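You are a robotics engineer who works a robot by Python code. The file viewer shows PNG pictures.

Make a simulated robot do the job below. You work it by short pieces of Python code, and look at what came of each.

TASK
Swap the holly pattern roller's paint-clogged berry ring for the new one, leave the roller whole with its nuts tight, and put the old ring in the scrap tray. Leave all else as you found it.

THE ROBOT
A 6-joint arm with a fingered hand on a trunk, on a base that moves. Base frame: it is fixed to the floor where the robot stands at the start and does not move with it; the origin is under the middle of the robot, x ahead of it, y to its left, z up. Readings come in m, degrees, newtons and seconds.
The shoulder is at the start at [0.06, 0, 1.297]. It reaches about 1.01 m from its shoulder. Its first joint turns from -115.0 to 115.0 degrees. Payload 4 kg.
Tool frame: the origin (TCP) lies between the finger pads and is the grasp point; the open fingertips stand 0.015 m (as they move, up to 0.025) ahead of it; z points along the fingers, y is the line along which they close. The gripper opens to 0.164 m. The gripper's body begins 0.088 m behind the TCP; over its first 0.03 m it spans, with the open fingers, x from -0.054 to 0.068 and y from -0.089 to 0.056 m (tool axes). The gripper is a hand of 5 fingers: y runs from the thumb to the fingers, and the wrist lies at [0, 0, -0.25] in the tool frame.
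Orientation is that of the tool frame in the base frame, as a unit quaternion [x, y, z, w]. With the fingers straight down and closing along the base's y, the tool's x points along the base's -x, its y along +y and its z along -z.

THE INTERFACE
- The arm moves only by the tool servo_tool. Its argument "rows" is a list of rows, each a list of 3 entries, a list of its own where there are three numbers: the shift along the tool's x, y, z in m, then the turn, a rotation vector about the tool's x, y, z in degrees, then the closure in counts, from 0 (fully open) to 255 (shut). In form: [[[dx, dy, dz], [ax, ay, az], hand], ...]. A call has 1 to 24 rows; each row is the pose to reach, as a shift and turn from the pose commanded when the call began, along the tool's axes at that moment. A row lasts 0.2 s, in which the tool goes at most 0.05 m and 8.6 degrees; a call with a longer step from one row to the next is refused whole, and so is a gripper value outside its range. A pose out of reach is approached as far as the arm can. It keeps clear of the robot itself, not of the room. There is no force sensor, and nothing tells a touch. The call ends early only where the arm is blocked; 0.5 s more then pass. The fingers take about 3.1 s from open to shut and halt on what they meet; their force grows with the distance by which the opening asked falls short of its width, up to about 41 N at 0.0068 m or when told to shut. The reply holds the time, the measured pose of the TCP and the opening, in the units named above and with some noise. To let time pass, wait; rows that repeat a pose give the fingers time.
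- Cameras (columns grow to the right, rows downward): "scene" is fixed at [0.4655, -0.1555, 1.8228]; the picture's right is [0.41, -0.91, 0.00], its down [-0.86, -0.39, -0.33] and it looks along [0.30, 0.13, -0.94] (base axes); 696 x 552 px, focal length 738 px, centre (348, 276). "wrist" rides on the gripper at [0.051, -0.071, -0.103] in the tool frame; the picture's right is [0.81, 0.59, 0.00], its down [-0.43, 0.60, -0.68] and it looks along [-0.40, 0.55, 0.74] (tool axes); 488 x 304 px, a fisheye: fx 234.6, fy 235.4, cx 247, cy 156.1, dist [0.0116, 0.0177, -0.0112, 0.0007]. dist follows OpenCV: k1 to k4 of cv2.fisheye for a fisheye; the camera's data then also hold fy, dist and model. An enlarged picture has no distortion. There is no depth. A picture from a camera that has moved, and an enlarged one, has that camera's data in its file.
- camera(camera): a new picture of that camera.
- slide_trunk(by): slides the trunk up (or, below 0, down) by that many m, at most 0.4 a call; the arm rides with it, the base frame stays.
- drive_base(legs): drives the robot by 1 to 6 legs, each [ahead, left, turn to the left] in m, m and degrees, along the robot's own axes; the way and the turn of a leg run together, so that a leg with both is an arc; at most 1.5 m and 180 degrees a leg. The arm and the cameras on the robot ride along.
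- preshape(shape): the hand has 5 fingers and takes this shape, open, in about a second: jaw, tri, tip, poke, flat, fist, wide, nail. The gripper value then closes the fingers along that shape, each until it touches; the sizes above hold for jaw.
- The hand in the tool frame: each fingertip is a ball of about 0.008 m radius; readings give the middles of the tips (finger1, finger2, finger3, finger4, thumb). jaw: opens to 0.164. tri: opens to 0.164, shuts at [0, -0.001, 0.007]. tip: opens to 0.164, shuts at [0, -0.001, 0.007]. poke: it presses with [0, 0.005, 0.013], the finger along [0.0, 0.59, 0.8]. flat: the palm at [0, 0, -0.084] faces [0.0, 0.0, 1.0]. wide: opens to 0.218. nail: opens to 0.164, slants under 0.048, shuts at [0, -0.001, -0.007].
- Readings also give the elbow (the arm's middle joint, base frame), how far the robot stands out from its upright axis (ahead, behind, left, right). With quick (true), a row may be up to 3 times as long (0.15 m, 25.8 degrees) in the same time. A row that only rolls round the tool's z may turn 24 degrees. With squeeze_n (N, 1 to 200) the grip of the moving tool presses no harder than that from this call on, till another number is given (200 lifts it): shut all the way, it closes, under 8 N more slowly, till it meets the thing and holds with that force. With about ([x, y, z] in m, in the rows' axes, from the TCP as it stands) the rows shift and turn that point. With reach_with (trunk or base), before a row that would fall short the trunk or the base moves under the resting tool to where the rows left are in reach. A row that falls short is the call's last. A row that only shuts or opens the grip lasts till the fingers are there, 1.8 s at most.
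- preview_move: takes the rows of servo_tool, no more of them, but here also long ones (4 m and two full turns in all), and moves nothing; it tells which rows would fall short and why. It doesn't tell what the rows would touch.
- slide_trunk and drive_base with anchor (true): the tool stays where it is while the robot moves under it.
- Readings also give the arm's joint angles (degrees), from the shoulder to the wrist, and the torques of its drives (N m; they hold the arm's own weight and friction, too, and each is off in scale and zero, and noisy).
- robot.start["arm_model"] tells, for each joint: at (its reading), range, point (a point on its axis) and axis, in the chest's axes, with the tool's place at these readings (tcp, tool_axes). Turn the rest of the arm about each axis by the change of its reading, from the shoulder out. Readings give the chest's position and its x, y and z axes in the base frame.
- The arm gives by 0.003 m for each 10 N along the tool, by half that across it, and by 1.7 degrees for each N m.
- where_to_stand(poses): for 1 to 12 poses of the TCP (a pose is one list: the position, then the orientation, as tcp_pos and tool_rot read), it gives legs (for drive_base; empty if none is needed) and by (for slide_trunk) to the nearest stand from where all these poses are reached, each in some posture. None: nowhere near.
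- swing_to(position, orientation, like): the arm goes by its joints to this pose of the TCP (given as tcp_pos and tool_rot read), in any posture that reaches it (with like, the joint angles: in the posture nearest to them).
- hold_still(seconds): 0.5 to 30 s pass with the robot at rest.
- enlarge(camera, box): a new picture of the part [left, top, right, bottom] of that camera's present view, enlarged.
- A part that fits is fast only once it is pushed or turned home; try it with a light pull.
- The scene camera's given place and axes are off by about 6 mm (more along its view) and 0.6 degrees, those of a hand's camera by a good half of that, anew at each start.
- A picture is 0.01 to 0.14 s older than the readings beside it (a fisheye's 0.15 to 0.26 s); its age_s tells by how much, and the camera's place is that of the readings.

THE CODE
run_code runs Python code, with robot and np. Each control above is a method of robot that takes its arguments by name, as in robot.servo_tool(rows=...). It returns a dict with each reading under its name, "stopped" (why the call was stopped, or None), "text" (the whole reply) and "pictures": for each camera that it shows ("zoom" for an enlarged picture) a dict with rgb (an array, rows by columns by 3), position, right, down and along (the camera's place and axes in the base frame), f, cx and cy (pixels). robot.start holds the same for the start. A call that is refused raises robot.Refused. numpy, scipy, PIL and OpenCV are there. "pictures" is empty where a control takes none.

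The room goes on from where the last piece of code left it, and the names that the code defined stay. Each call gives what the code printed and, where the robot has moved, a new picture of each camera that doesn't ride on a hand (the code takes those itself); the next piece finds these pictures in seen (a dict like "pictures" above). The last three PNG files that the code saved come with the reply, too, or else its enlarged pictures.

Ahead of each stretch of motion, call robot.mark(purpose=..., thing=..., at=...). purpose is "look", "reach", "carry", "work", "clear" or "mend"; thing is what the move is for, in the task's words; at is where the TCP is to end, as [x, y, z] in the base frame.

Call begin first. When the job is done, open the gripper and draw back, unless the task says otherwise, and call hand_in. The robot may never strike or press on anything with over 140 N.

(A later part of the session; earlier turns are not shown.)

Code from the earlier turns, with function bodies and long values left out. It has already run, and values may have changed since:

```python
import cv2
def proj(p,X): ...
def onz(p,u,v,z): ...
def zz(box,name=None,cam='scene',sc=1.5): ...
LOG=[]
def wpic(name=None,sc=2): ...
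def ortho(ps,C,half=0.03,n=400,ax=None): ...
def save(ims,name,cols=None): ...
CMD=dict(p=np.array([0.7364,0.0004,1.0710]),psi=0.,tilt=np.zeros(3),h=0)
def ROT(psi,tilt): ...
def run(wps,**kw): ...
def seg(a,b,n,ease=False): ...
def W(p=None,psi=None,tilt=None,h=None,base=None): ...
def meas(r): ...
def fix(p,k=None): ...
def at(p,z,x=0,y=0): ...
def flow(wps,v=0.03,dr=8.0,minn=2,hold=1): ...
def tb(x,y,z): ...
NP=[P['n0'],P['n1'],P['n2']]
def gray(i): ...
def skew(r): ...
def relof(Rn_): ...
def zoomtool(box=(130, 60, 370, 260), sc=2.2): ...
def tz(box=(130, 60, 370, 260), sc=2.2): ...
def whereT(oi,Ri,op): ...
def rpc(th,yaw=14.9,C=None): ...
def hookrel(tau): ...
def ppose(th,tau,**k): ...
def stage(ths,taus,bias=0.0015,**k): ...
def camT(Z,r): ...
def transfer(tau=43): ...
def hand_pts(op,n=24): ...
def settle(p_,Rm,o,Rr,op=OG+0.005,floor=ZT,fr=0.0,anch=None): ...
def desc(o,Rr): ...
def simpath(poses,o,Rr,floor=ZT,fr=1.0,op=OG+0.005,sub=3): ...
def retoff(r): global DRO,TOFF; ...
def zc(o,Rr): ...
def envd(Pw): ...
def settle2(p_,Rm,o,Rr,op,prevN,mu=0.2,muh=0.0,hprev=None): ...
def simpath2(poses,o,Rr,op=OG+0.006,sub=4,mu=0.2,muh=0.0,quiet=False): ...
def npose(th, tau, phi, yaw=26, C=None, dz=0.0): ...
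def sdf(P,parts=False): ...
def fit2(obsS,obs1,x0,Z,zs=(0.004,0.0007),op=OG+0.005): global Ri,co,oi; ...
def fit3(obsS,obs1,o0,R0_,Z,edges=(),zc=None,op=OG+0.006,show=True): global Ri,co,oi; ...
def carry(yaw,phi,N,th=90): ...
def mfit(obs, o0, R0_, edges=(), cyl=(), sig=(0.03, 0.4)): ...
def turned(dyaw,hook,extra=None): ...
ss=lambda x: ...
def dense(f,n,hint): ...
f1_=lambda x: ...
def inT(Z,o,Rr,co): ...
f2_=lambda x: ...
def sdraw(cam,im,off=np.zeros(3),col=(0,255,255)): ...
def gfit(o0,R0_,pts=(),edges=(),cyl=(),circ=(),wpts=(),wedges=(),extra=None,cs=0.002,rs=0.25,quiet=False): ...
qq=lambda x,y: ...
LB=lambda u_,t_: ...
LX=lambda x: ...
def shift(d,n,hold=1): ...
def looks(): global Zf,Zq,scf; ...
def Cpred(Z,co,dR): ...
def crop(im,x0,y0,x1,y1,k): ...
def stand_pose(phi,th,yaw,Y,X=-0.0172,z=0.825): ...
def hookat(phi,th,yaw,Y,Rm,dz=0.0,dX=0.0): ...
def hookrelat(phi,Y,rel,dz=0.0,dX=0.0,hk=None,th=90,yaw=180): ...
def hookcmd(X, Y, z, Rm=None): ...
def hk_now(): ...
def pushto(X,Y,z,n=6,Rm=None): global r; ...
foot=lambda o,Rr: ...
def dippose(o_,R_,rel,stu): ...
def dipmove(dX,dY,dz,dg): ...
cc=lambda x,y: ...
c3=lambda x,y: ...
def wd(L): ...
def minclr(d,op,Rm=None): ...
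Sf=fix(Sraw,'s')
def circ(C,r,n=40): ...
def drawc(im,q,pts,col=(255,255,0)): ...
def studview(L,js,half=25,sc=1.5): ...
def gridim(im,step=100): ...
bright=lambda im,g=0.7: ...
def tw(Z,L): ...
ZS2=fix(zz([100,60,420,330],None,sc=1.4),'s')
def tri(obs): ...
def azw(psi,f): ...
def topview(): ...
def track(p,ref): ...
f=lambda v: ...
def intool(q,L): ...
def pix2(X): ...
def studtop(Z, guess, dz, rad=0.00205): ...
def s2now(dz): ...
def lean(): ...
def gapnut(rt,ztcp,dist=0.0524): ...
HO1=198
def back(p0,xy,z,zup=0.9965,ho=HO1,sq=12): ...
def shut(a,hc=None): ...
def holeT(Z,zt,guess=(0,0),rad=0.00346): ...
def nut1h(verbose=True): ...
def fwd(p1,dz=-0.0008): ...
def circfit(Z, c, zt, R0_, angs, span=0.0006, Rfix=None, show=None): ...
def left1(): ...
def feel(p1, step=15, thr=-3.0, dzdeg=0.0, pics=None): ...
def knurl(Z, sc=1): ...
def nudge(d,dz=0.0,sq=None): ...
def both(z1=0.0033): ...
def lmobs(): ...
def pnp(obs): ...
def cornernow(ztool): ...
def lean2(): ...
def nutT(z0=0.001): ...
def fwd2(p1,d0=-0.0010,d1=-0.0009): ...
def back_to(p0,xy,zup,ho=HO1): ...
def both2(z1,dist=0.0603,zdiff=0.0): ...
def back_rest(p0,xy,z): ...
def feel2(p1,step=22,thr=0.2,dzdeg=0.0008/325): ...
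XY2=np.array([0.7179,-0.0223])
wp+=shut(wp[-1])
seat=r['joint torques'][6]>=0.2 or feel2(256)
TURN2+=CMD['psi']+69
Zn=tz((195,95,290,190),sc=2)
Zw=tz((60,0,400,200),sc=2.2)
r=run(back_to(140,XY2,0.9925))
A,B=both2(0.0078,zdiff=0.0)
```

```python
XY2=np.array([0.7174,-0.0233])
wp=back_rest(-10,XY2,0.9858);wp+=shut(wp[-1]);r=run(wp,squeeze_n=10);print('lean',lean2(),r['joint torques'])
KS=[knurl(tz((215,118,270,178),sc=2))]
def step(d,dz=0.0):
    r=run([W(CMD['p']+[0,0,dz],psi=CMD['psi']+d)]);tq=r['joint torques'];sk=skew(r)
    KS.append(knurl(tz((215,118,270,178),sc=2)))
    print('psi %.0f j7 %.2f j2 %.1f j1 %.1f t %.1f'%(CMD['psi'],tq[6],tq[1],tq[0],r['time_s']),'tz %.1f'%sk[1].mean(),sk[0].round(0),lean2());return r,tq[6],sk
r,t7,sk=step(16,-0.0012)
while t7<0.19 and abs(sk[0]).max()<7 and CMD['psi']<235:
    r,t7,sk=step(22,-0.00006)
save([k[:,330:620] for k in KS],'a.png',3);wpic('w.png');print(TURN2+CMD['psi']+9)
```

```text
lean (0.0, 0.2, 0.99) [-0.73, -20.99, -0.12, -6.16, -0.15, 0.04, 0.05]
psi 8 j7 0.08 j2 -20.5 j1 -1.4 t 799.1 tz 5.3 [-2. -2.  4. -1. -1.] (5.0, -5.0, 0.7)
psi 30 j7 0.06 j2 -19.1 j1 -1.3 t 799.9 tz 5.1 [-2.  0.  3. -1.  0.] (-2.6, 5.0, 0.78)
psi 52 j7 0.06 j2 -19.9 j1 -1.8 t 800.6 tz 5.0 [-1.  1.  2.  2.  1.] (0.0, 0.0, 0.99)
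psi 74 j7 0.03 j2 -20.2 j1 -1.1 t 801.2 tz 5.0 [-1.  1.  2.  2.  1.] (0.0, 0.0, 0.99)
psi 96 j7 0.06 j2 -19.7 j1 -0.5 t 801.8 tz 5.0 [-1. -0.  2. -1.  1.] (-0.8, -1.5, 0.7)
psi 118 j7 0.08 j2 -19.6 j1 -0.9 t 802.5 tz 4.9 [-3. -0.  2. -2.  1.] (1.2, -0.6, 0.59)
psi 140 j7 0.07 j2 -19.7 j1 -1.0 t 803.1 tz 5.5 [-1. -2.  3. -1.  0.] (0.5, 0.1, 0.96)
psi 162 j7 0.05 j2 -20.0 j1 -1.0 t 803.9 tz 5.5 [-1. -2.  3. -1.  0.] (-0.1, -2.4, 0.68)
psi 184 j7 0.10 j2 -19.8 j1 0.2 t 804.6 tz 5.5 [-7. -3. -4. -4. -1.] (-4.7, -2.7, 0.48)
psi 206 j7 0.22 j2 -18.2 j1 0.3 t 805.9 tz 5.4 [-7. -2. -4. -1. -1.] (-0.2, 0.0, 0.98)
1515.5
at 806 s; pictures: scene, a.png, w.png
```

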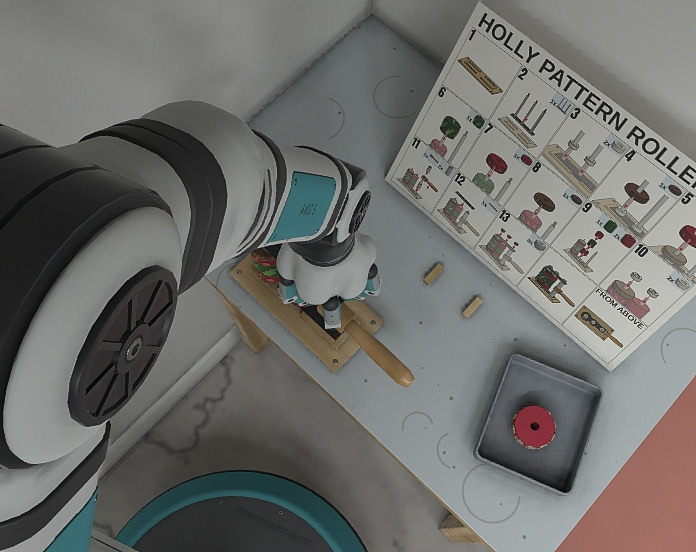

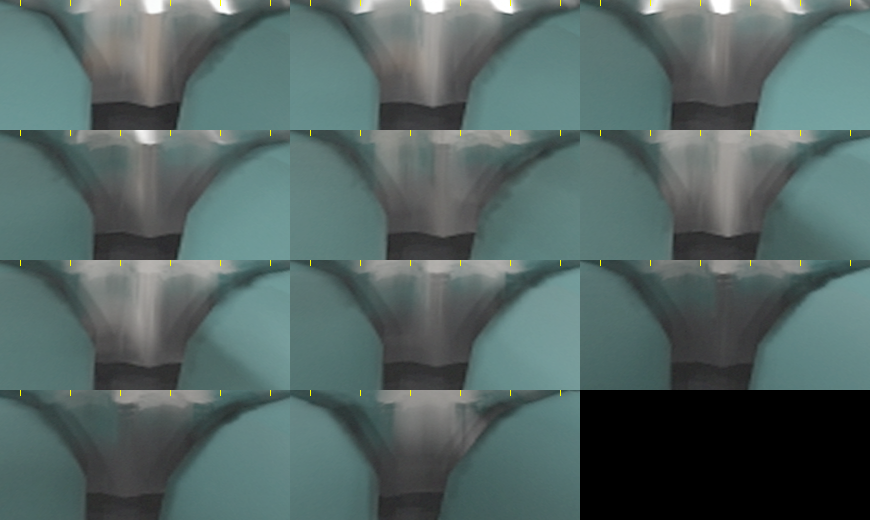

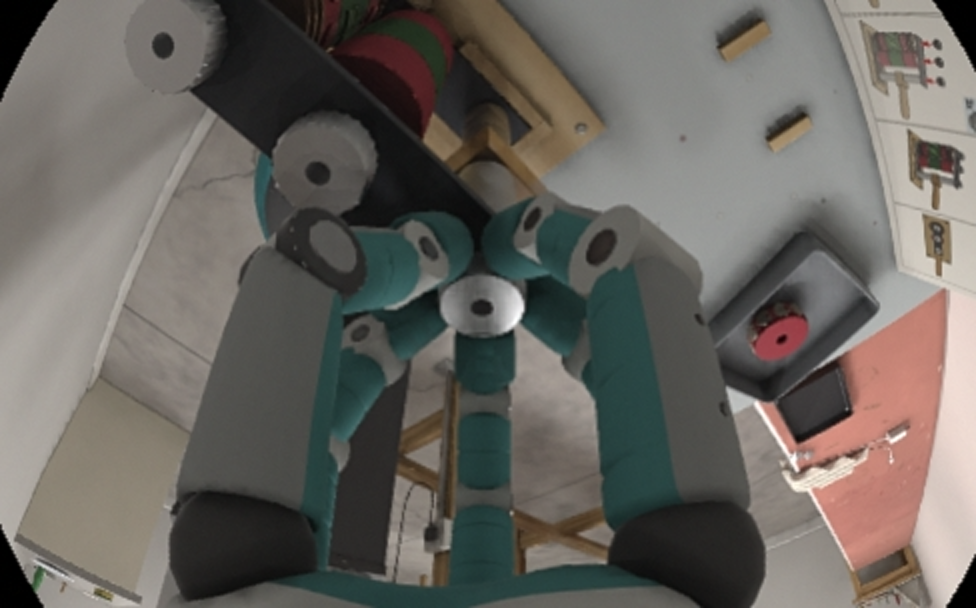

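```python
def nearv(): return fix(zz([240,245,310,301],None,sc=1),'s')
NV0=ZS2 if False else nearv();XN=onz(NV0,*proj(NV0,onz(Sf,262,268,0.895))[0],0.895)
def lean0():
    p=nearv();a=gray(ortho(NV0,XN,0.007,140));b=gray(ortho(p,XN,0.012,240));m=cv2.matchTemplate(b,a,cv2.TM_CCOEFF_NORMED);j,i=np.unravel_index(m.argmax(),m.shape)
    return (round(float(-(j-50)*0.1),2),round(float(-(i-50)*0.1),2),round(float(m.max()),2))
KS=KS[-1:]
for k in range(4):
    r,t7,sk=step(6,-0.0006 if k==0 else 0);l0=lean0();print('   near end',l0)
    if t7>0.36 or (l0[2]>0.85 and abs(l0[0])>0.8): break
save([k[:,330:620] for k in KS],'a.png',1);wpic('w.png')
```

```text
psi 212 j7 0.29 j2 -16.9 j1 0.9 t 806.6 tz 5.3 [-5. -3. -0. -2.  0.] (0.0, -0.1, 0.99)
   near end (0.3, 0.0, 0.98)
psi 218 j7 0.31 j2 -16.7 j1 1.4 t 807.3 tz 5.6 [-4. 12. -2.  1.  3.] (0.1, -0.1, 0.99)
   near end (0.4, 0.0, 0.96)
psi 224 j7 0.27 j2 -17.8 j1 1.9 t 807.8 tz 5.5 [-3.  8. -0. 12. -2.] (0.0, -0.2, 0.96)
   near end (0.4, -0.1, 0.97)
psi 230 j7 0.29 j2 -17.1 j1 1.9 t 808.5 tz 5.3 [-5.  3.  9.  4.  2.] (-0.1, -0.7, 0.85)
   near end (0.4, -0.3, 0.97)
at 808 s; pictures: scene, a.png, w.png
```

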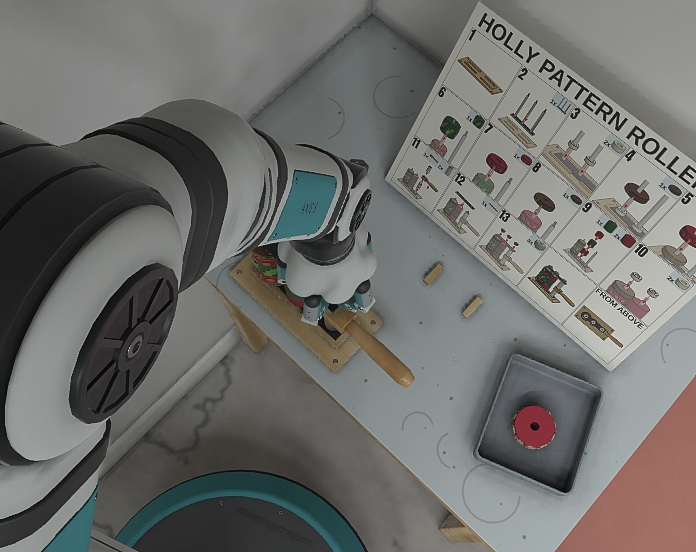

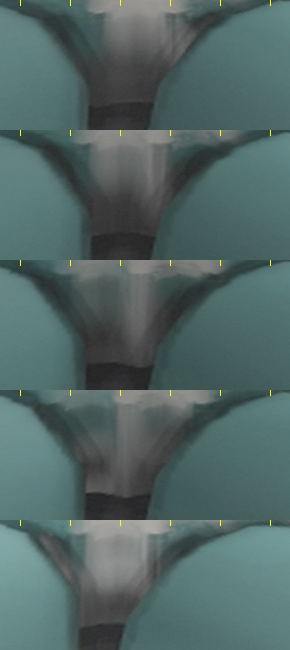

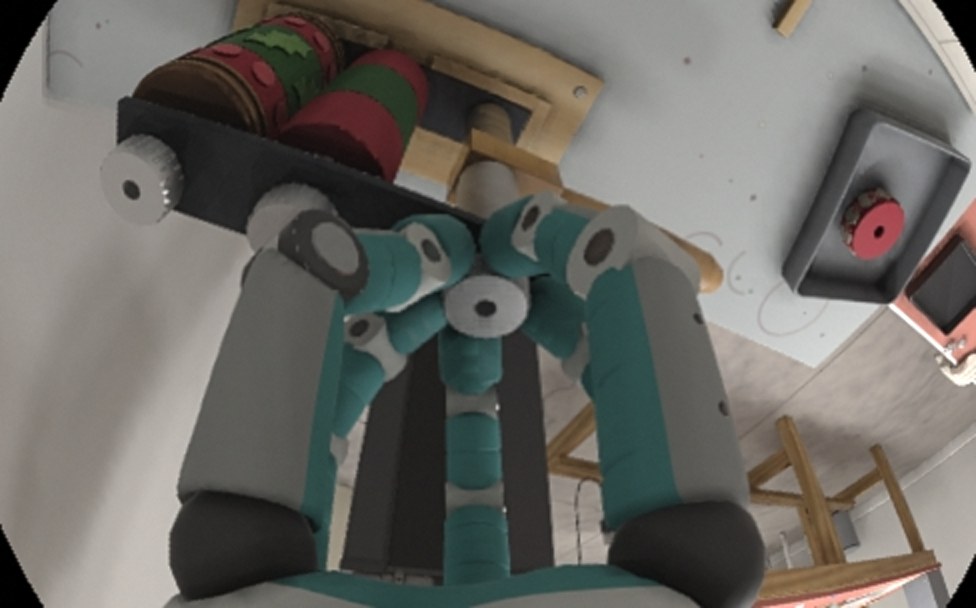

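```python
c=CMD['p'].copy();ps=CMD['psi']
wp=[W([c[0],c[1],0.9845],psi=ps-6),W([c[0],c[1],0.987],psi=ps-9,h=212),W([c[0],c[1],0.990],psi=ps-11,h=HO1+4),W([c[0],c[1],0.991],psi=200,h=HO1+4),W([c[0],c[1],0.9865],psi=192,h=HO1+4)]
r=run(wp,squeeze_n=18);meas(r);print(lean2(),lean0());X2,v=nutT(0.002)
c=CMD['p']+np.r_[np.clip(v[:2]*0.6,-0.001,0.001),0];c[2]=0.9858
r=run(shut(W(c),hc=232),squeeze_n=18)
KS=[knurl(tz((215,118,270,178),sc=2))]
r,t7,sk=step(4,-0.003)
for k in range(4):
    r,t7,sk=step(5.5);l0=lean0();print('   near end',l0)
    if t7>0.42 or (l0[2]>0.85 and abs(l0[0])>1.0): break
save([k[:,330:620] for k in KS],'a.png',1);wpic('w.png')
```

```text
t 810.1 cmd [ 0.7174 -0.0233  0.9865] 192.0 dp mm [-1.4  0.6 -0.5] drot [-0.24 -0.09 -0.29] open 0.034 j7 100.8 tq [-0.43, -17.79, -0.17, -5.69, -0.08, -0.06, 0.12]
(0.1, -0.8, 0.97) (0.3, -0.7, 0.96)
nut top z_tool 2.80 (hole 3.02) axis base xy mm [ 0.6 -0.5] e 0.021
psi 198 j7 0.09 j2 -16.8 j1 -0.7 t 811.9 tz 6.1 [-3. -0. -7.  0. -3.] (0.1, -0.7, 0.99)
psi 203 j7 0.20 j2 -16.8 j1 -0.8 t 812.6 tz 6.1 [-3. -5. -6. -2. -4.] (0.1, -0.7, 0.99)
   near end (0.4, -0.5, 0.97)
psi 208 j7 0.28 j2 -16.1 j1 -1.0 t 813.3 tz 5.6 [-5. -8. -5. -5. -3.] (0.1, -0.6, 0.99)
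   near end (0.4, -0.5, 0.97)
psi 214 j7 0.35 j2 -16.7 j1 -1.2 t 814.0 tz 5.7 [-4. -9.  6. -4.  1.] (0.1, -0.6, 0.99)
   near end (0.4, -0.4, 0.97)
psi 220 j7 0.43 j2 -17.3 j1 0.3 t 814.6 tz 5.5 [-3. -8.  3. -2. -1.] (0.0, -0.6, 0.99)
   near end (0.3, -0.4, 0.98)
at 815 s; pictures: scene, a.png, w.png
```

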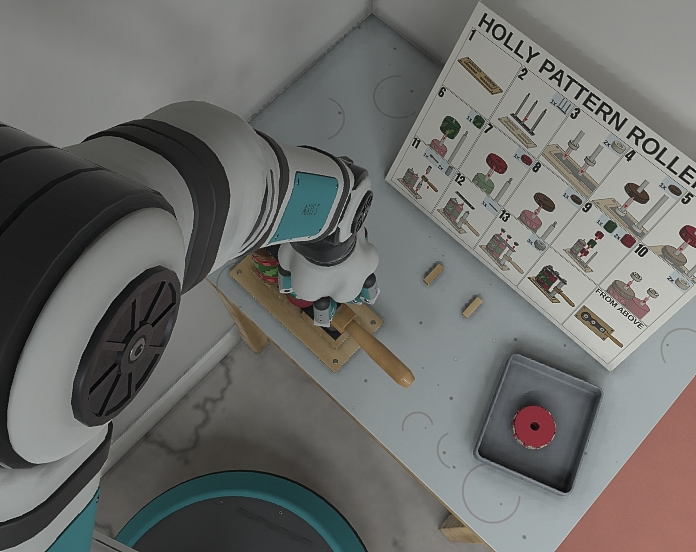

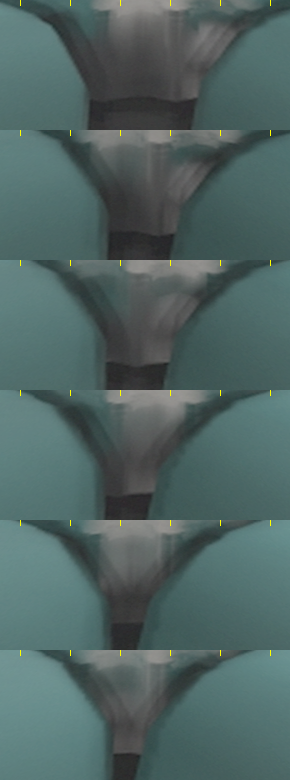

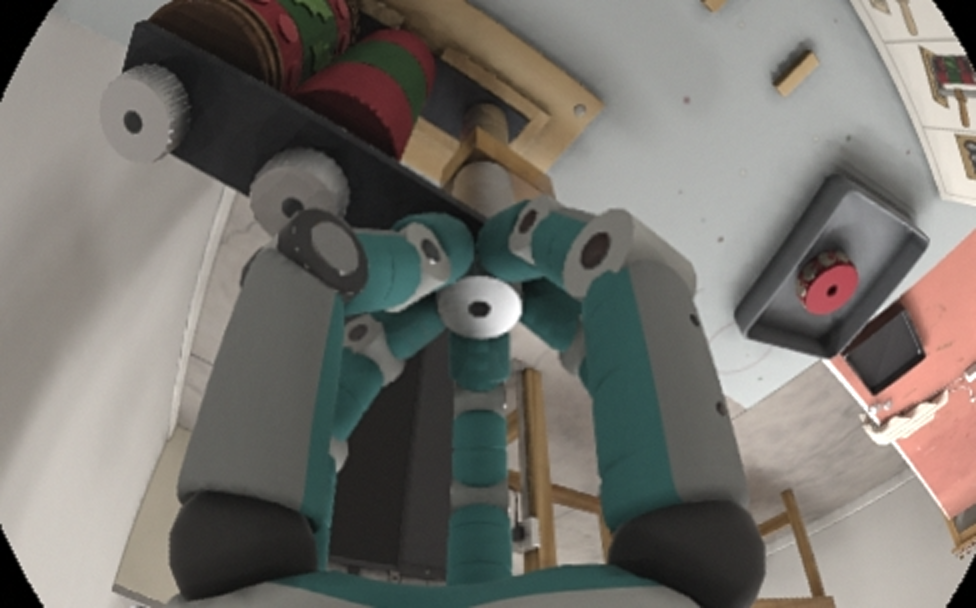

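```python
robot.mark(purpose='clear',thing='nut 2',at=[0.7178,-0.0236,1.006])
c=CMD['p'].copy();ps=CMD['psi']
wp=[W([c[0],c[1],0.984],psi=ps-8),W([c[0],c[1],0.9865],psi=ps-14,h=212),W([c[0],c[1],0.989],psi=ps-15,h=HO1),W([c[0],c[1],0.997],psi=ps-16,h=HO1),W([c[0],c[1],1.007],psi=ps-18,h=HO1)]
r=run(wp,squeeze_n=12);print(lean2(),lean0())
XY0=np.array([0.7543,0.0824])
robot.mark(purpose='reach',thing='nut 0 on the pattern axle',at=[0.7543,0.0824,0.9868])
wp=flow([W(tb(0,-0.08,1.012),psi=198),W(tb(0,-0.025,1.012),psi=188),W([XY0[0],XY0[1],1.005],psi=185),W([XY0[0],XY0[1],0.996],psi=185)],v=0.025)
r=run(wp);meas(r);X2,v=nutT(0.012);wpic('w.png')
ZA=fix(zz([270,235,390,330],None,sc=1.4),'s');save(ZA['rgb'],'b.png')
```

```text
(0.1, -0.5, 0.99) (0.3, -0.4, 0.97)
t 817.8 cmd [0.7543 0.0824 0.996 ] 185.0 dp mm [-0.6  0.9  0.5] drot [-0.35 -0.21  0.27] open 0.0377 j7 106.9 tq [-0.05, -20.59, -0.16, -5.57, -0.04, -0.1, -0.01]
nut top z_tool 13.23 (hole 13.25) axis base xy mm [ 0.9 -1.8] e 0.024
at 818 s; pictures: scene, a.png, w.png, b.png
```

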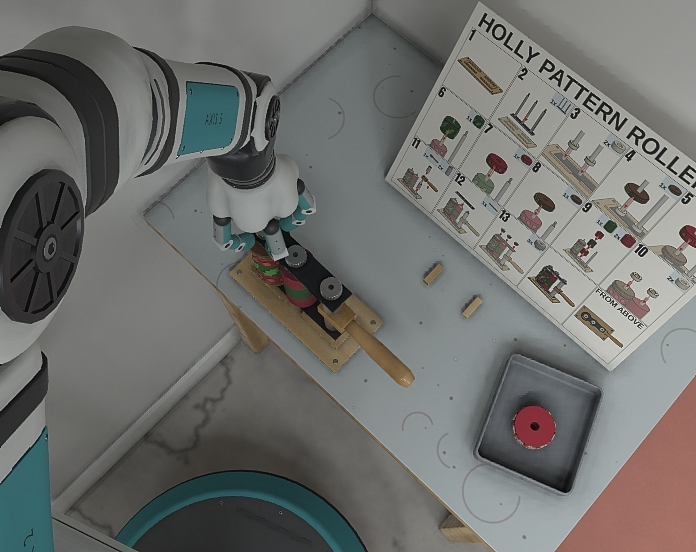

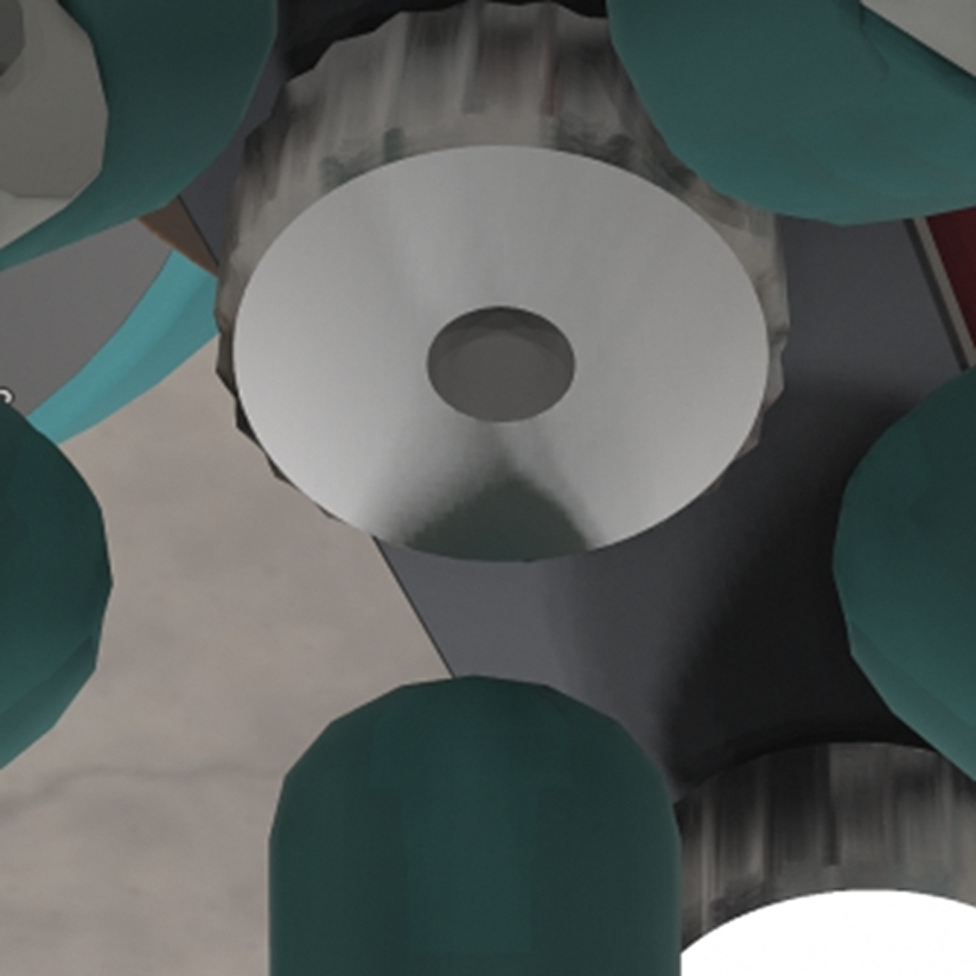

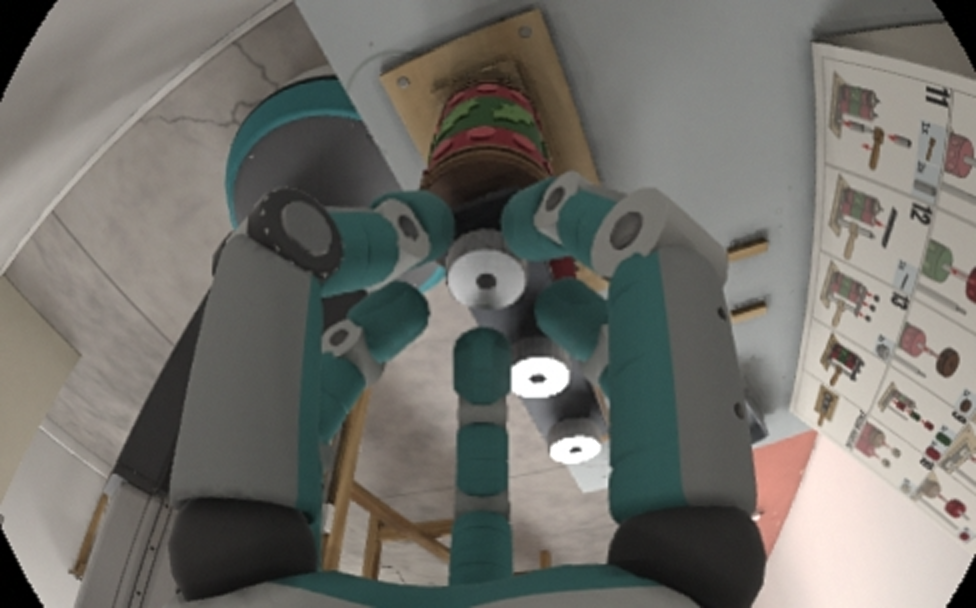

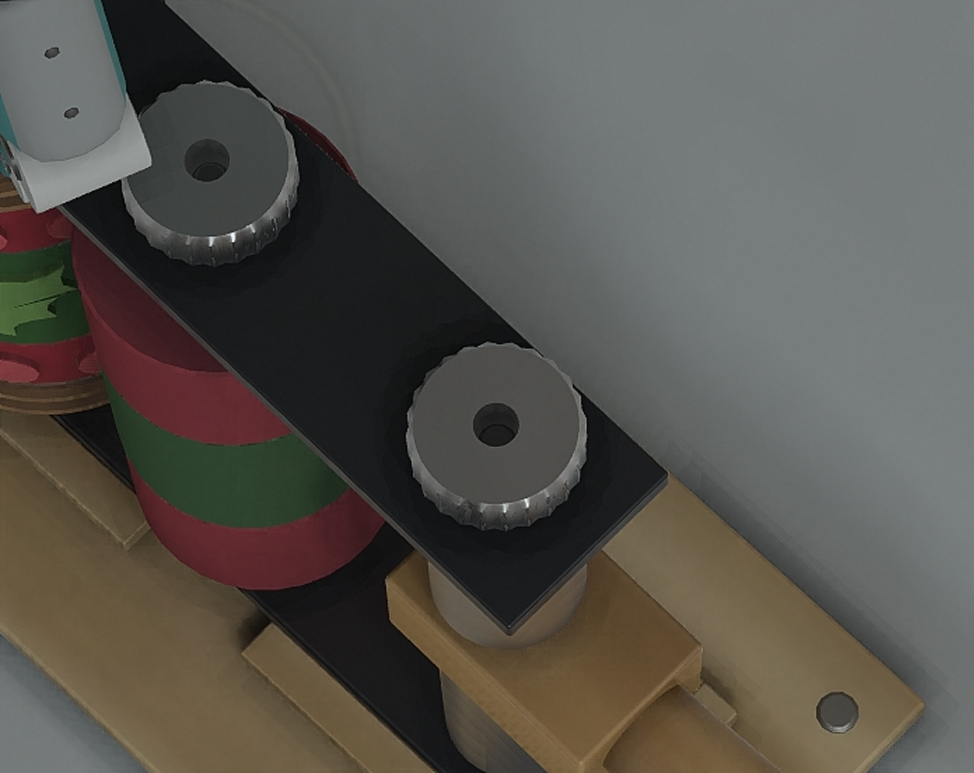

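```python
ZAr=ZA
def lean3():
    p=fix(zz([300,265,370,321],None,sc=1),'s');X=at(NP[2],0.9842)
    a=gray(ortho(ZAr,X,0.007,140));b=gray(ortho(p,X,0.012,240));m=cv2.matchTemplate(b,a,cv2.TM_CCOEFF_NORMED);j,i=np.unravel_index(m.argmax(),m.shape)
    return (round(float(-(j-50)*0.1),2),round(float(-(i-50)*0.1),2),round(float(m.max()),2))
c=np.array([XY0[0]+0.0007,XY0[1]-0.0009,0.9862])
r=run([W(c+[0,0,0.005]),W(c),W(c)]);meas(r);X2,v=nutT(0.003);print(lean3())
c=c+np.r_[np.clip(v[:2]*0.7,-0.0012,0.0012),0];c[2]=0.9862-max(0,X2[2]-0.0022)
robot.mark(purpose='work',thing='nut 0: tighten it',at=[float(x) for x in c-[0,0,0.003]])
r=run(shut(W(c),hc=232),squeeze_n=18);print(c,lean3(),r['joint torques'])
KS=[knurl(tz((215,118,270,178),sc=2))]
def step0(d,dz=0.0):
    r=run([W(CMD['p']+[0,0,dz],psi=CMD['psi']+d)]);tq=r['joint torques'];sk=skew(r);ln=lean3()
    KS.append(knurl(tz((215,118,270,178),sc=2)))
    print('psi %.0f j7 %.2f j2 %.1f j1 %.1f t %.1f'%(CMD['psi'],tq[6],tq[1],tq[0],r['time_s']),'tz %.1f'%sk[1].mean(),sk[0].round(0),ln);return r,tq[6],ln
r,t7,ln=step0(4,-0.003)
for k in range(4):
    if t7>0.40 or abs(ln[0])>1.5: break
    r,t7,ln=step0(5.5)
save([k[:,330:620] for k in KS],'a.png',1);wpic('w.png')
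```

```text
t 818.5 cmd [0.755  0.0815 0.9862] 185.0 dp mm [-0.7  1.4  0.7] drot [-0.35 -0.1   0.27] open 0.0377 j7 106.7 tq [-0.25, -20.7, -0.26, -5.91, -0.14, -0.03, 0.04]
nut top z_tool 2.31 (hole 2.57) axis base xy mm [ 0.  -0.1] e 0.015
(0.0, 0.0, 0.99)
[0.755  0.0814 0.9861] (0.0, 0.2, 0.99) [-0.94, -20.43, -0.11, -6.23, -0.11, -0.38, 0.1]
psi 190 j7 0.12 j2 -18.9 j1 -0.9 t 820.5 tz 5.9 [-2. -1. -2. -2.  0.] (0.1, 0.6, 0.99)
psi 196 j7 0.10 j2 -18.4 j1 -0.6 t 821.4 tz 5.7 [-1. -1.  2. -3.  1.] (0.4, 0.6, 0.99)
psi 202 j7 0.11 j2 -18.6 j1 -1.0 t 822.3 tz 5.7 [-1. -1.  2. -3.  1.] (0.2, 0.6, 0.99)
psi 207 j7 0.07 j2 -19.8 j1 -1.0 t 823.0 tz 5.8 [ 3. -2.  2. -2.  1.] (0.3, 0.6, 0.99)
psi 212 j7 0.08 j2 -18.4 j1 -1.2 t 823.6 tz 5.4 [-0. -2.  1. -2.  1.] (0.3, 0.6, 0.99)
at 824 s; pictures: scene, a.png, w.png
```

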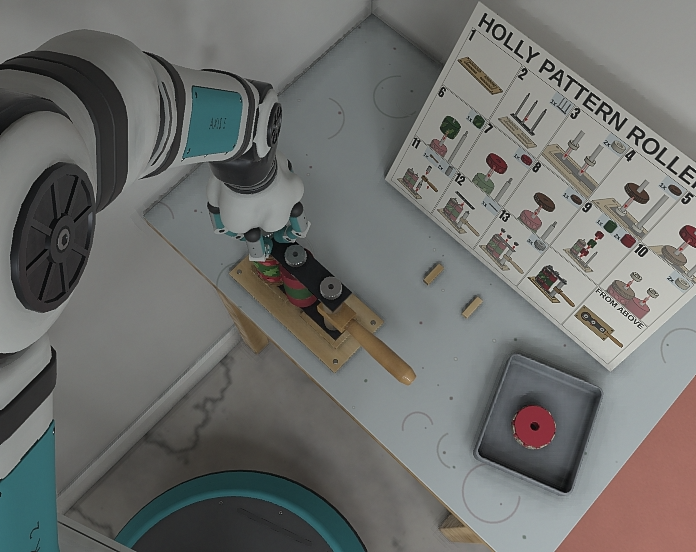

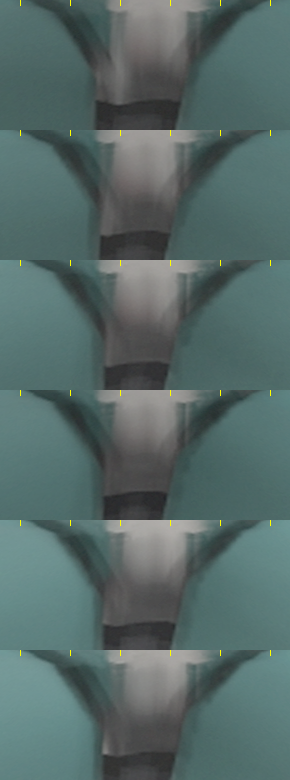

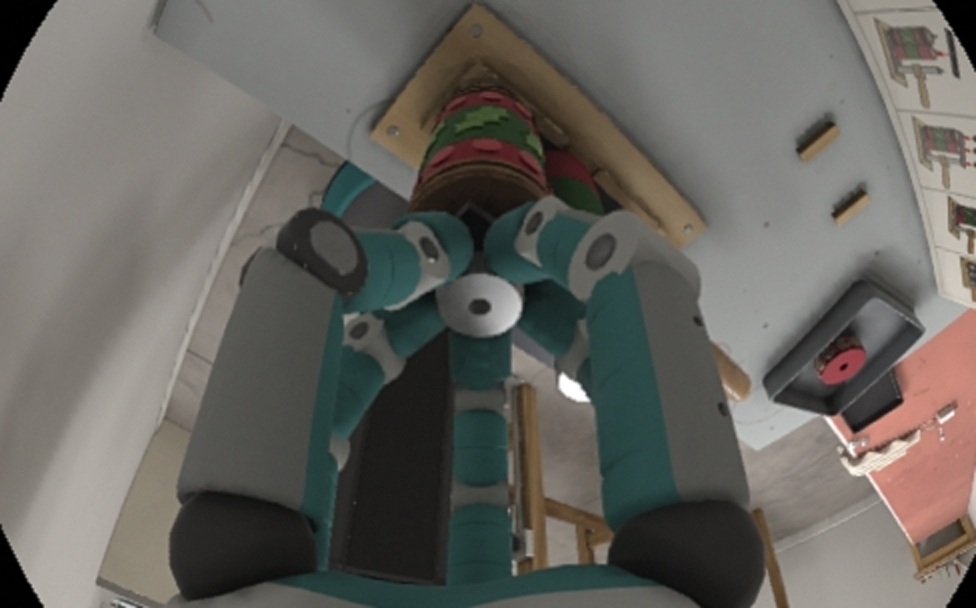

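```python
XY0=np.array([0.7550,0.0811]);c=CMD['p'].copy();ps=CMD['psi']
wp=[W([c[0],c[1],0.986],psi=ps-1),W([c[0],c[1],0.987],psi=ps-2,h=212),W([c[0],c[1],0.9965],psi=ps-4,h=HO1)]
a_=wp[-1];wp+=seg(a_,W([XY0[0],XY0[1],0.9965],psi=52,base=a_),7)+[W([XY0[0],XY0[1],0.9872],psi=50,h=HO1)]
r=run(wp,squeeze_n=10);meas(r);X2,v=nutT(0.003);print(lean3())
c=CMD['p']+np.r_[np.clip(v[:2]*0.7,-0.0012,0.0012),0];c[2]=0.9872-np.clip(X2[2]-0.0030,-0.0005,0.001)
r=run(shut(W(c)),squeeze_n=10);print(c,lean3(),r['joint torques'])
KS=[knurl(tz((215,118,270,178),sc=2))]
r,t7,ln=step0(18,-0.0004)
while t7<0.18 and abs(ln[0])<1.5 and CMD['psi']<225:
    r,t7,ln=step0(18)
    if abs(skew(r)[0]).max()>=7 and skew(r)[0].mean()<-2.5: break
save([k[:,330:620] for k in KS],'a.png',3);wpic('w.png')
```

```text
t 826.3 cmd [0.755  0.0811 0.9872] 50.0 dp mm [ 0.9  0.6 -0.1] drot [ 0.26  0.01 -0.2 ] open 0.0362 j7 -28.7 tq [-0.44, -20.91, -0.06, -5.67, -0.2, -0.09, 0.07]
nut top z_tool 2.03 (hole 2.06) axis base xy mm [-0.6 -0.3] e 0.018
(0.2, 0.6, 0.99)
[0.7546 0.0809 0.9877] (0.2, 0.5, 0.99) [0.43, -22.77, -0.19, -7.29, -0.19, 0.01, 0.05]
psi 70 j7 0.09 j2 -22.4 j1 0.1 t 828.5 tz 5.4 [-1. -3. -2.  0. -1.] (0.1, 0.4, 0.99)
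psi 88 j7 0.16 j2 -22.8 j1 1.0 t 829.2 tz 5.4 [-2. -4. -1. -1. -1.] (0.0, 0.3, 0.99)
psi 106 j7 0.20 j2 -22.7 j1 -0.1 t 829.9 tz 5.6 [-7. -8. -3. -5. -0.] (0.0, 0.4, 0.99)
at 830 s; pictures: scene, a.png, w.png
```

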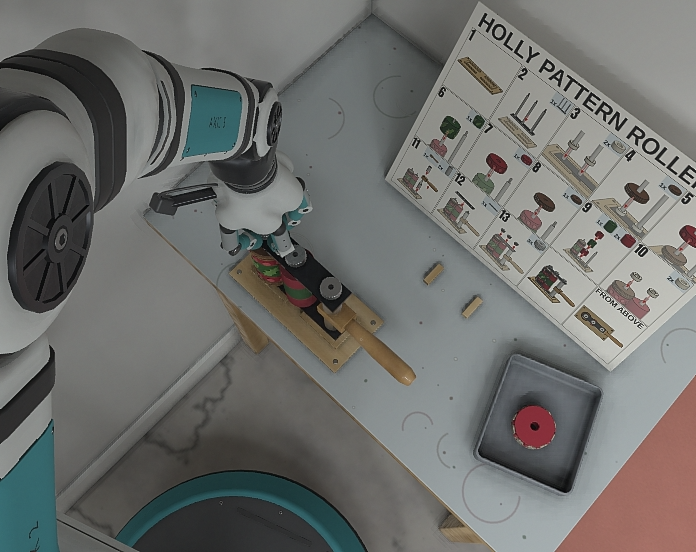

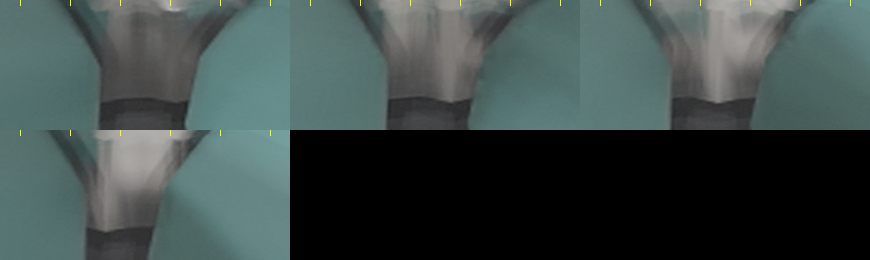

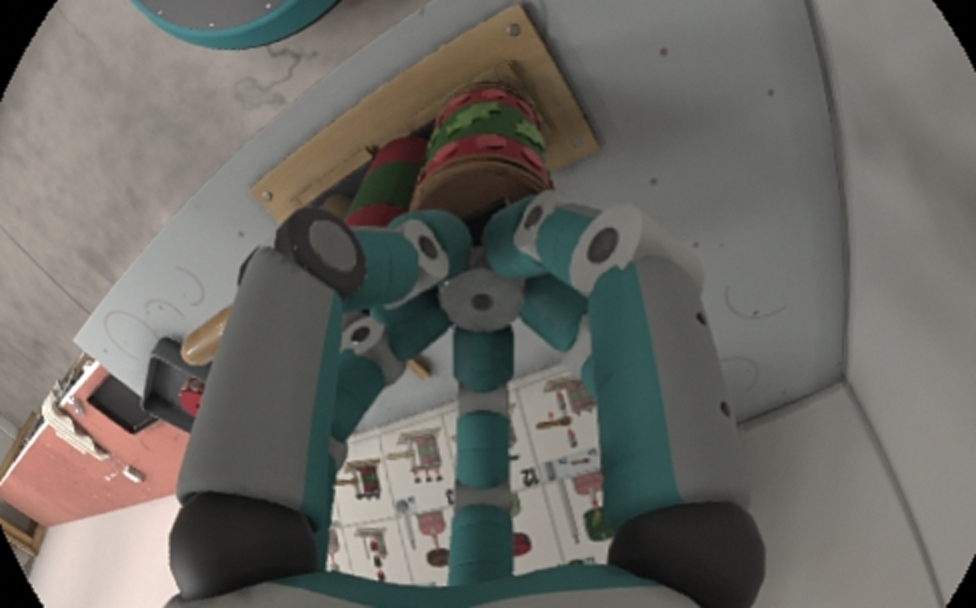

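```python
c=CMD['p'].copy();ps=CMD['psi']
r=run([W(c-[0,0,0.001],psi=ps+2,h=232),W(c-[0,0,0.0025],psi=ps+5,h=232),W(c-[0,0,0.004],psi=ps+8,h=232)],squeeze_n=18);meas(r);print(lean3())
KS=[KS[-1],knurl(tz((215,118,270,178),sc=2))];t7=r['joint torques'][6];ln=lean3()
while t7<0.40 and abs(ln[0])<1.5 and CMD['psi']<137:
    r,t7,ln=step0(5.5)
save([k[:,330:620] for k in KS],'a.png',1);wpic('w.png')
```

```text
t 831.0 cmd [0.7546 0.0809 0.9833] 113.5 dp mm [ 0.4 -0.1  1.5] drot [-0.07 -0.32 -0.5 ] open 0.0251 j7 34.9 tq [1.58, -18.33, -0.22, -5.22, -0.21, 0.13, 0.29]
(0.1, 0.2, 0.99)
psi 119 j7 0.38 j2 -19.2 j1 1.7 t 831.6 tz 5.3 [-4. -5. -1. -2.  0.] (0.1, 0.1, 0.99)
psi 124 j7 0.46 j2 -19.4 j1 1.6 t 832.1 tz 5.1 [-3. -4. -1.  2. -0.] (0.4, 0.1, 0.99)
at 832 s; pictures: scene, a.png, w.png
```

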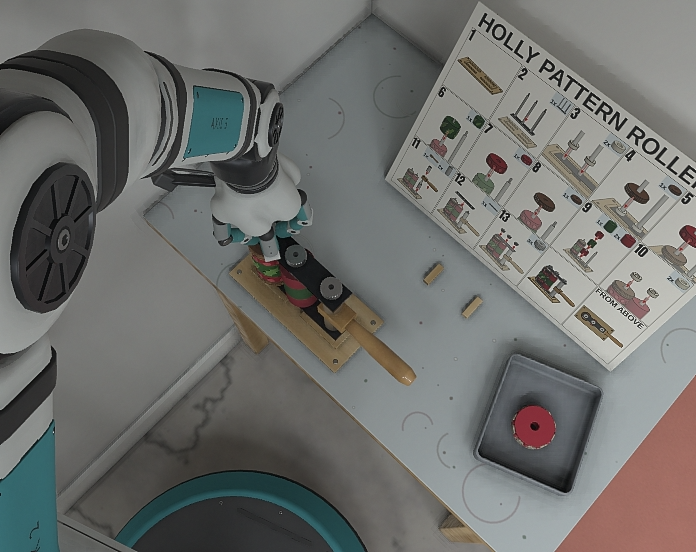

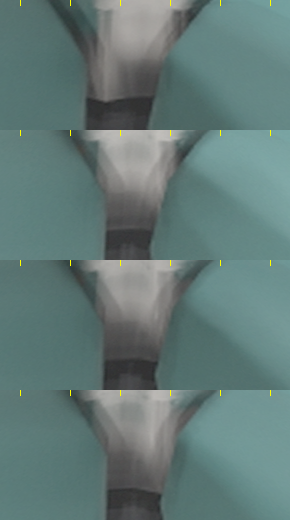

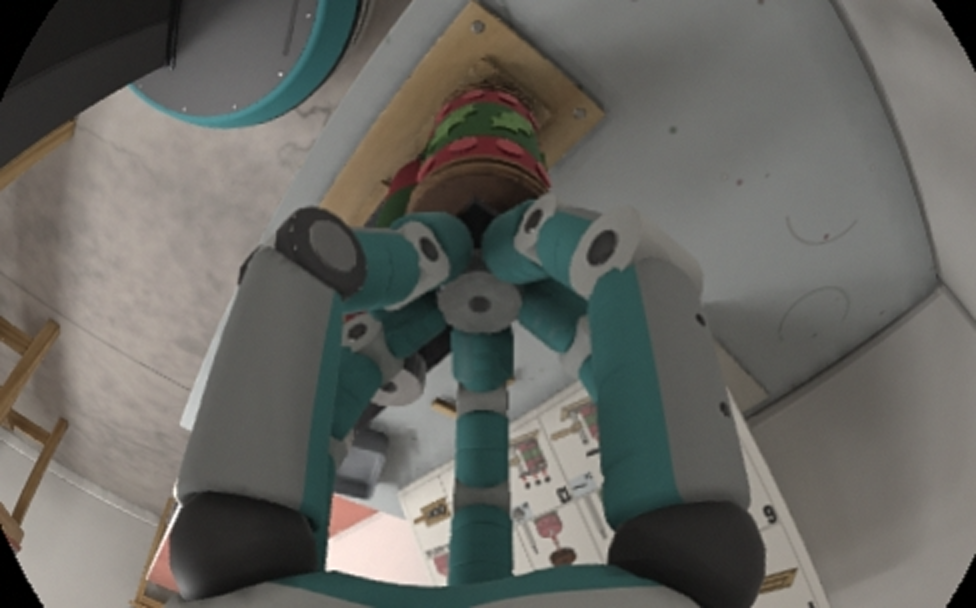

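```python
robot.mark(purpose='clear',thing='nut 0',at=[0.7546,0.0809,1.006])
c=CMD['p'].copy();ps=CMD['psi']
wp=[W([c[0],c[1],0.9845],psi=ps-7),W([c[0],c[1],0.9868],psi=ps-11,h=212),W([c[0],c[1],0.9895],psi=ps-11.5,h=HO1+4),W([c[0],c[1],0.997],psi=ps-10,h=HO1+4),W([c[0],c[1],1.007],psi=ps-6,h=HO1+4)]
r=run(wp,squeeze_n=12);print(lean3())
robot.mark(purpose='reach',thing='nut 1 on the middle post',at=[0.7372,0.0331,0.9868])
wp=flow([W(tb(0,-0.015,1.011),psi=128),W(tb(0,-0.04,1.011),psi=144),W([0.7372,0.0335,1.004],psi=150),W([0.7372,0.0335,0.996],psi=150)],v=0.02)
r=run(wp);meas(r);X2,v=nutT(0.012);wpic('w.png')
A,B=both2(0.012,dist=0.0524)
```

```text
(0.0, 0.1, 0.99)
t 835.9 cmd [0.7372 0.0335 0.996 ] 150.0 dp mm [-0.1 -0.3 -0.5] drot [0.   0.   0.09] open 0.034 j7 65.8 tq [-0.52, -19.54, -0.12, -5.9, -0.22, -0.06, 0.07]
nut top z_tool 12.67 (hole 12.77) axis base xy mm [0.2 0.2] e 0.013
z_tool own 12.54 other 12.47 -> own above other by -0.07; by holes -0.31; dist 52.31 e 0.016 0.022
at 836 s; pictures: scene, a.png, w.png, c.png
```

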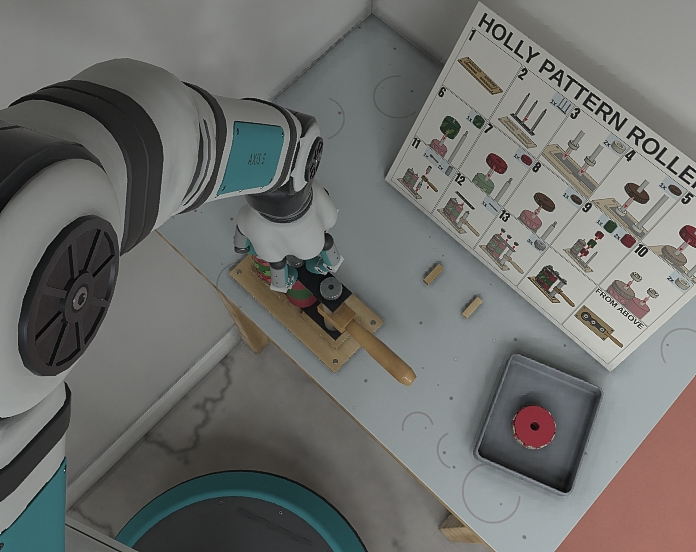

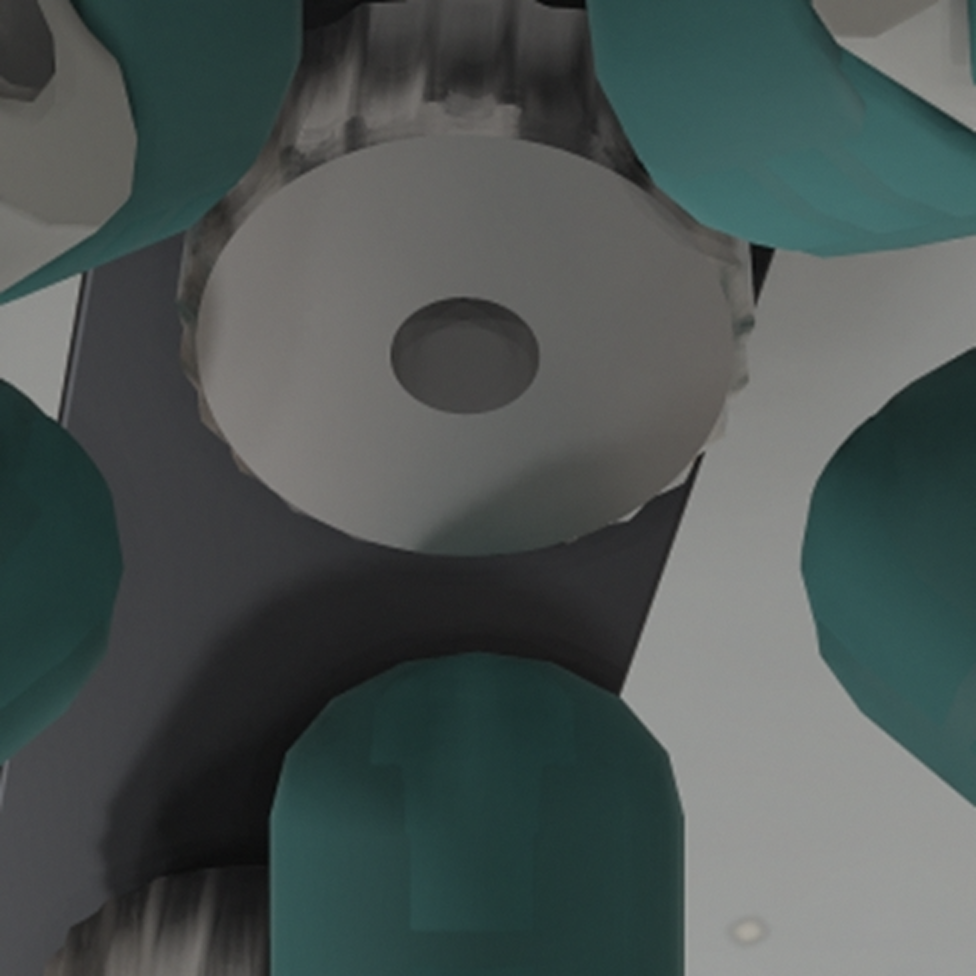

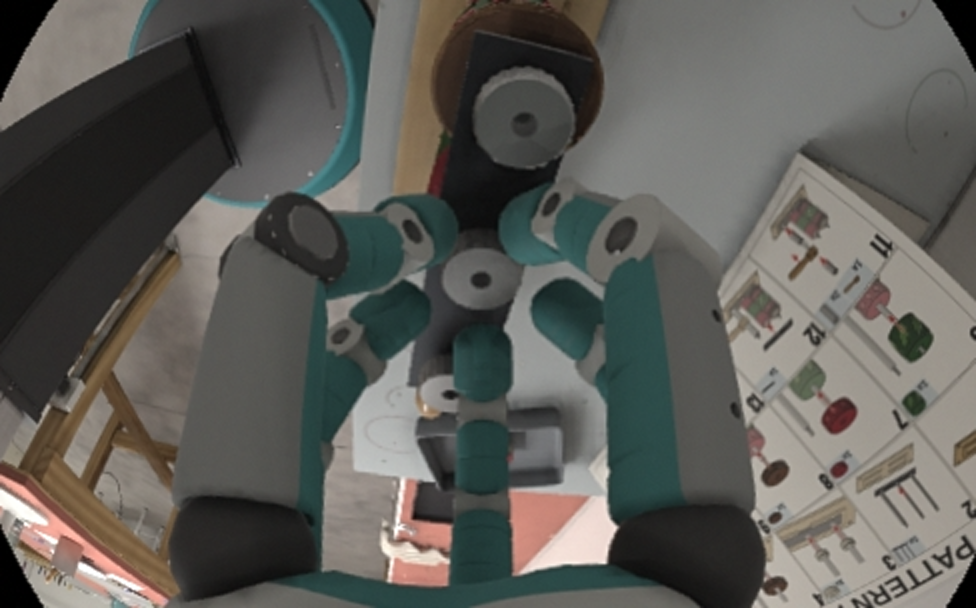

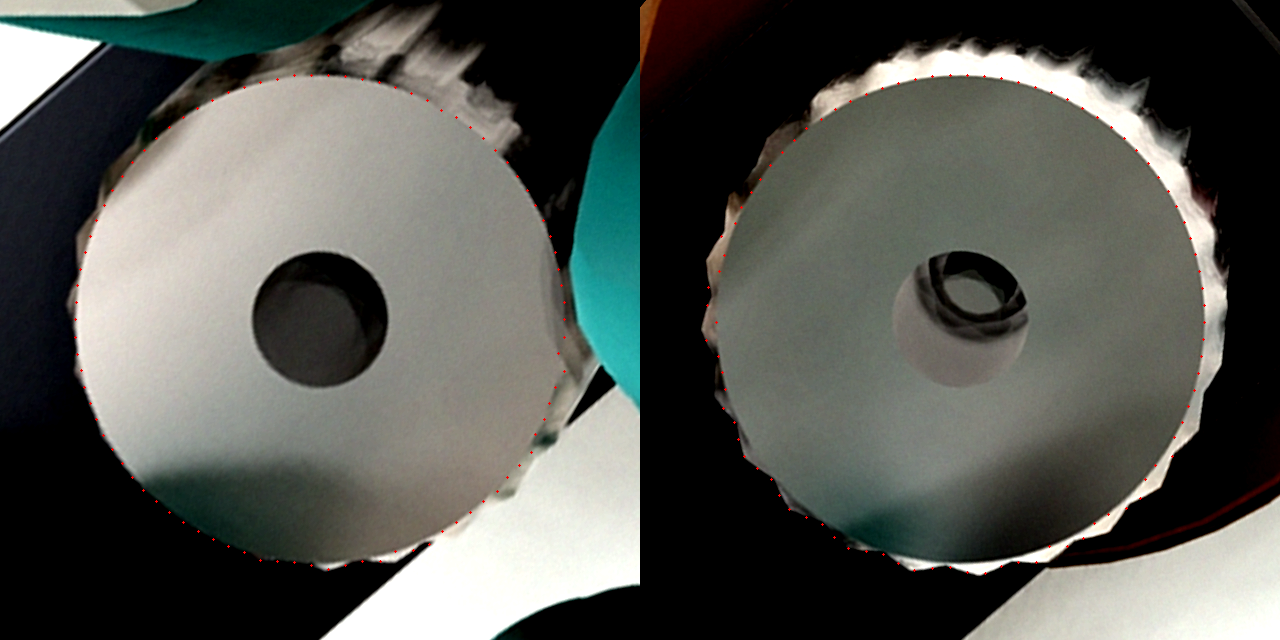

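```python
c=np.array([0.7373,0.0335,0.9856])
robot.mark(purpose='work',thing='nut 1: final tightening',at=[0.7373,0.0335,0.9826])
wp=[W(c+[0,0,0.005]),W(c+[0,0,0.0008])];wp+=shut(W(c,base=wp[-1]),hc=232)
r=run(wp,squeeze_n=20);print(lean3(),r['joint torques'])
KS=[knurl(tz((215,118,270,178),sc=2))]
r,t7,ln=step0(8,-0.003)
while t7<0.42 and abs(ln[0])<1.5 and CMD['psi']<177:
    r,t7,ln=step0(5)
save([k[:,330:620] for k in KS],'a.png',1);wpic('w.png')
```

```text
(-0.1, 0.4, 0.97) [-1.15, -22.62, -0.31, -6.41, -0.04, 0.06, 0.09]
psi 160 j7 0.14 j2 -19.2 j1 -1.0 t 838.5 tz 4.7 [-10.  -6.  -5.  -4.  -2.] (0.2, 0.6, 0.95)
psi 164 j7 0.26 j2 -18.7 j1 -1.0 t 839.2 tz 4.7 [-10.  -8.  -9.  -5.  -2.] (0.0, 0.6, 0.95)
psi 170 j7 0.39 j2 -18.1 j1 -0.0 t 840.0 tz 4.7 [-9. -8. -7. -6. -2.] (0.5, 0.5, 0.96)
STOPPED time_s: 841.4
tcp_pos: [0.7346, 0.0283, 0.987]
tool_rot: [0.999, 0.05, -0.001, 0.001]
opening: 0.0193
shape: jaw
fingertips: [[0.0093, 0.0143, -0.0037], [-0.0057, 0.0074, -0.0023], [-0.0103, -0.0013, -0.0003], [-0.005, -0.0073, 0.0023], [-0.0003, -0.0123, 0.0034]]
joint angles: [-5.2, 33.5, 0.0, 116.9, -0.4, 29.6, 90.1]
joint torques: [-2.42, -19.15, -0.12, -6.49, 0.42, -0.83, -0.03]
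elbow: [0.5032, 0.0087, 1.5687]
joints allow a turn about the tool's z of: [80.0, -260.0]
trunk travel left (down, up): [-0.825, 0.165]
robot x, y, heading: [0.2178, -0.0147, 0.4]
stands out: [0.586, 0.34, 0.308, 0.315]
chest position: [0.218, -0.013, 1.2978]
chest axes: [[1.0, 0.004, -0.0009], [-0.004, 1.0, -0.0002], [0.0009, 0.0002, 1.0]]
stopped in row 1: the arm was blocked; the commanded pose is now the measured one
Traceback (most recent call last):
  File "code369", line 8, in <module>
    r,t7,ln=step0(5)
            ~~~~~^^^
  File "code365", line 13, in step0
    r=run([W(CMD['p']+[0,0,dz],psi=CMD['psi']+d)]);tq=r['joint torques'];sk=skew(r);ln=lean3()
  File "code10", line 23, in run
    if r['stopped']: print('STOPPED',r['text']);raise RuntimeError('stopped')
                                                ^^^^^^^^^^^^^^^^^^^^^^^^^^^^^
RuntimeError: stopped
at 841 s; pictures: scene, 2192_zoom.png, 2194_zoom.png, 2195_zoom.png
```

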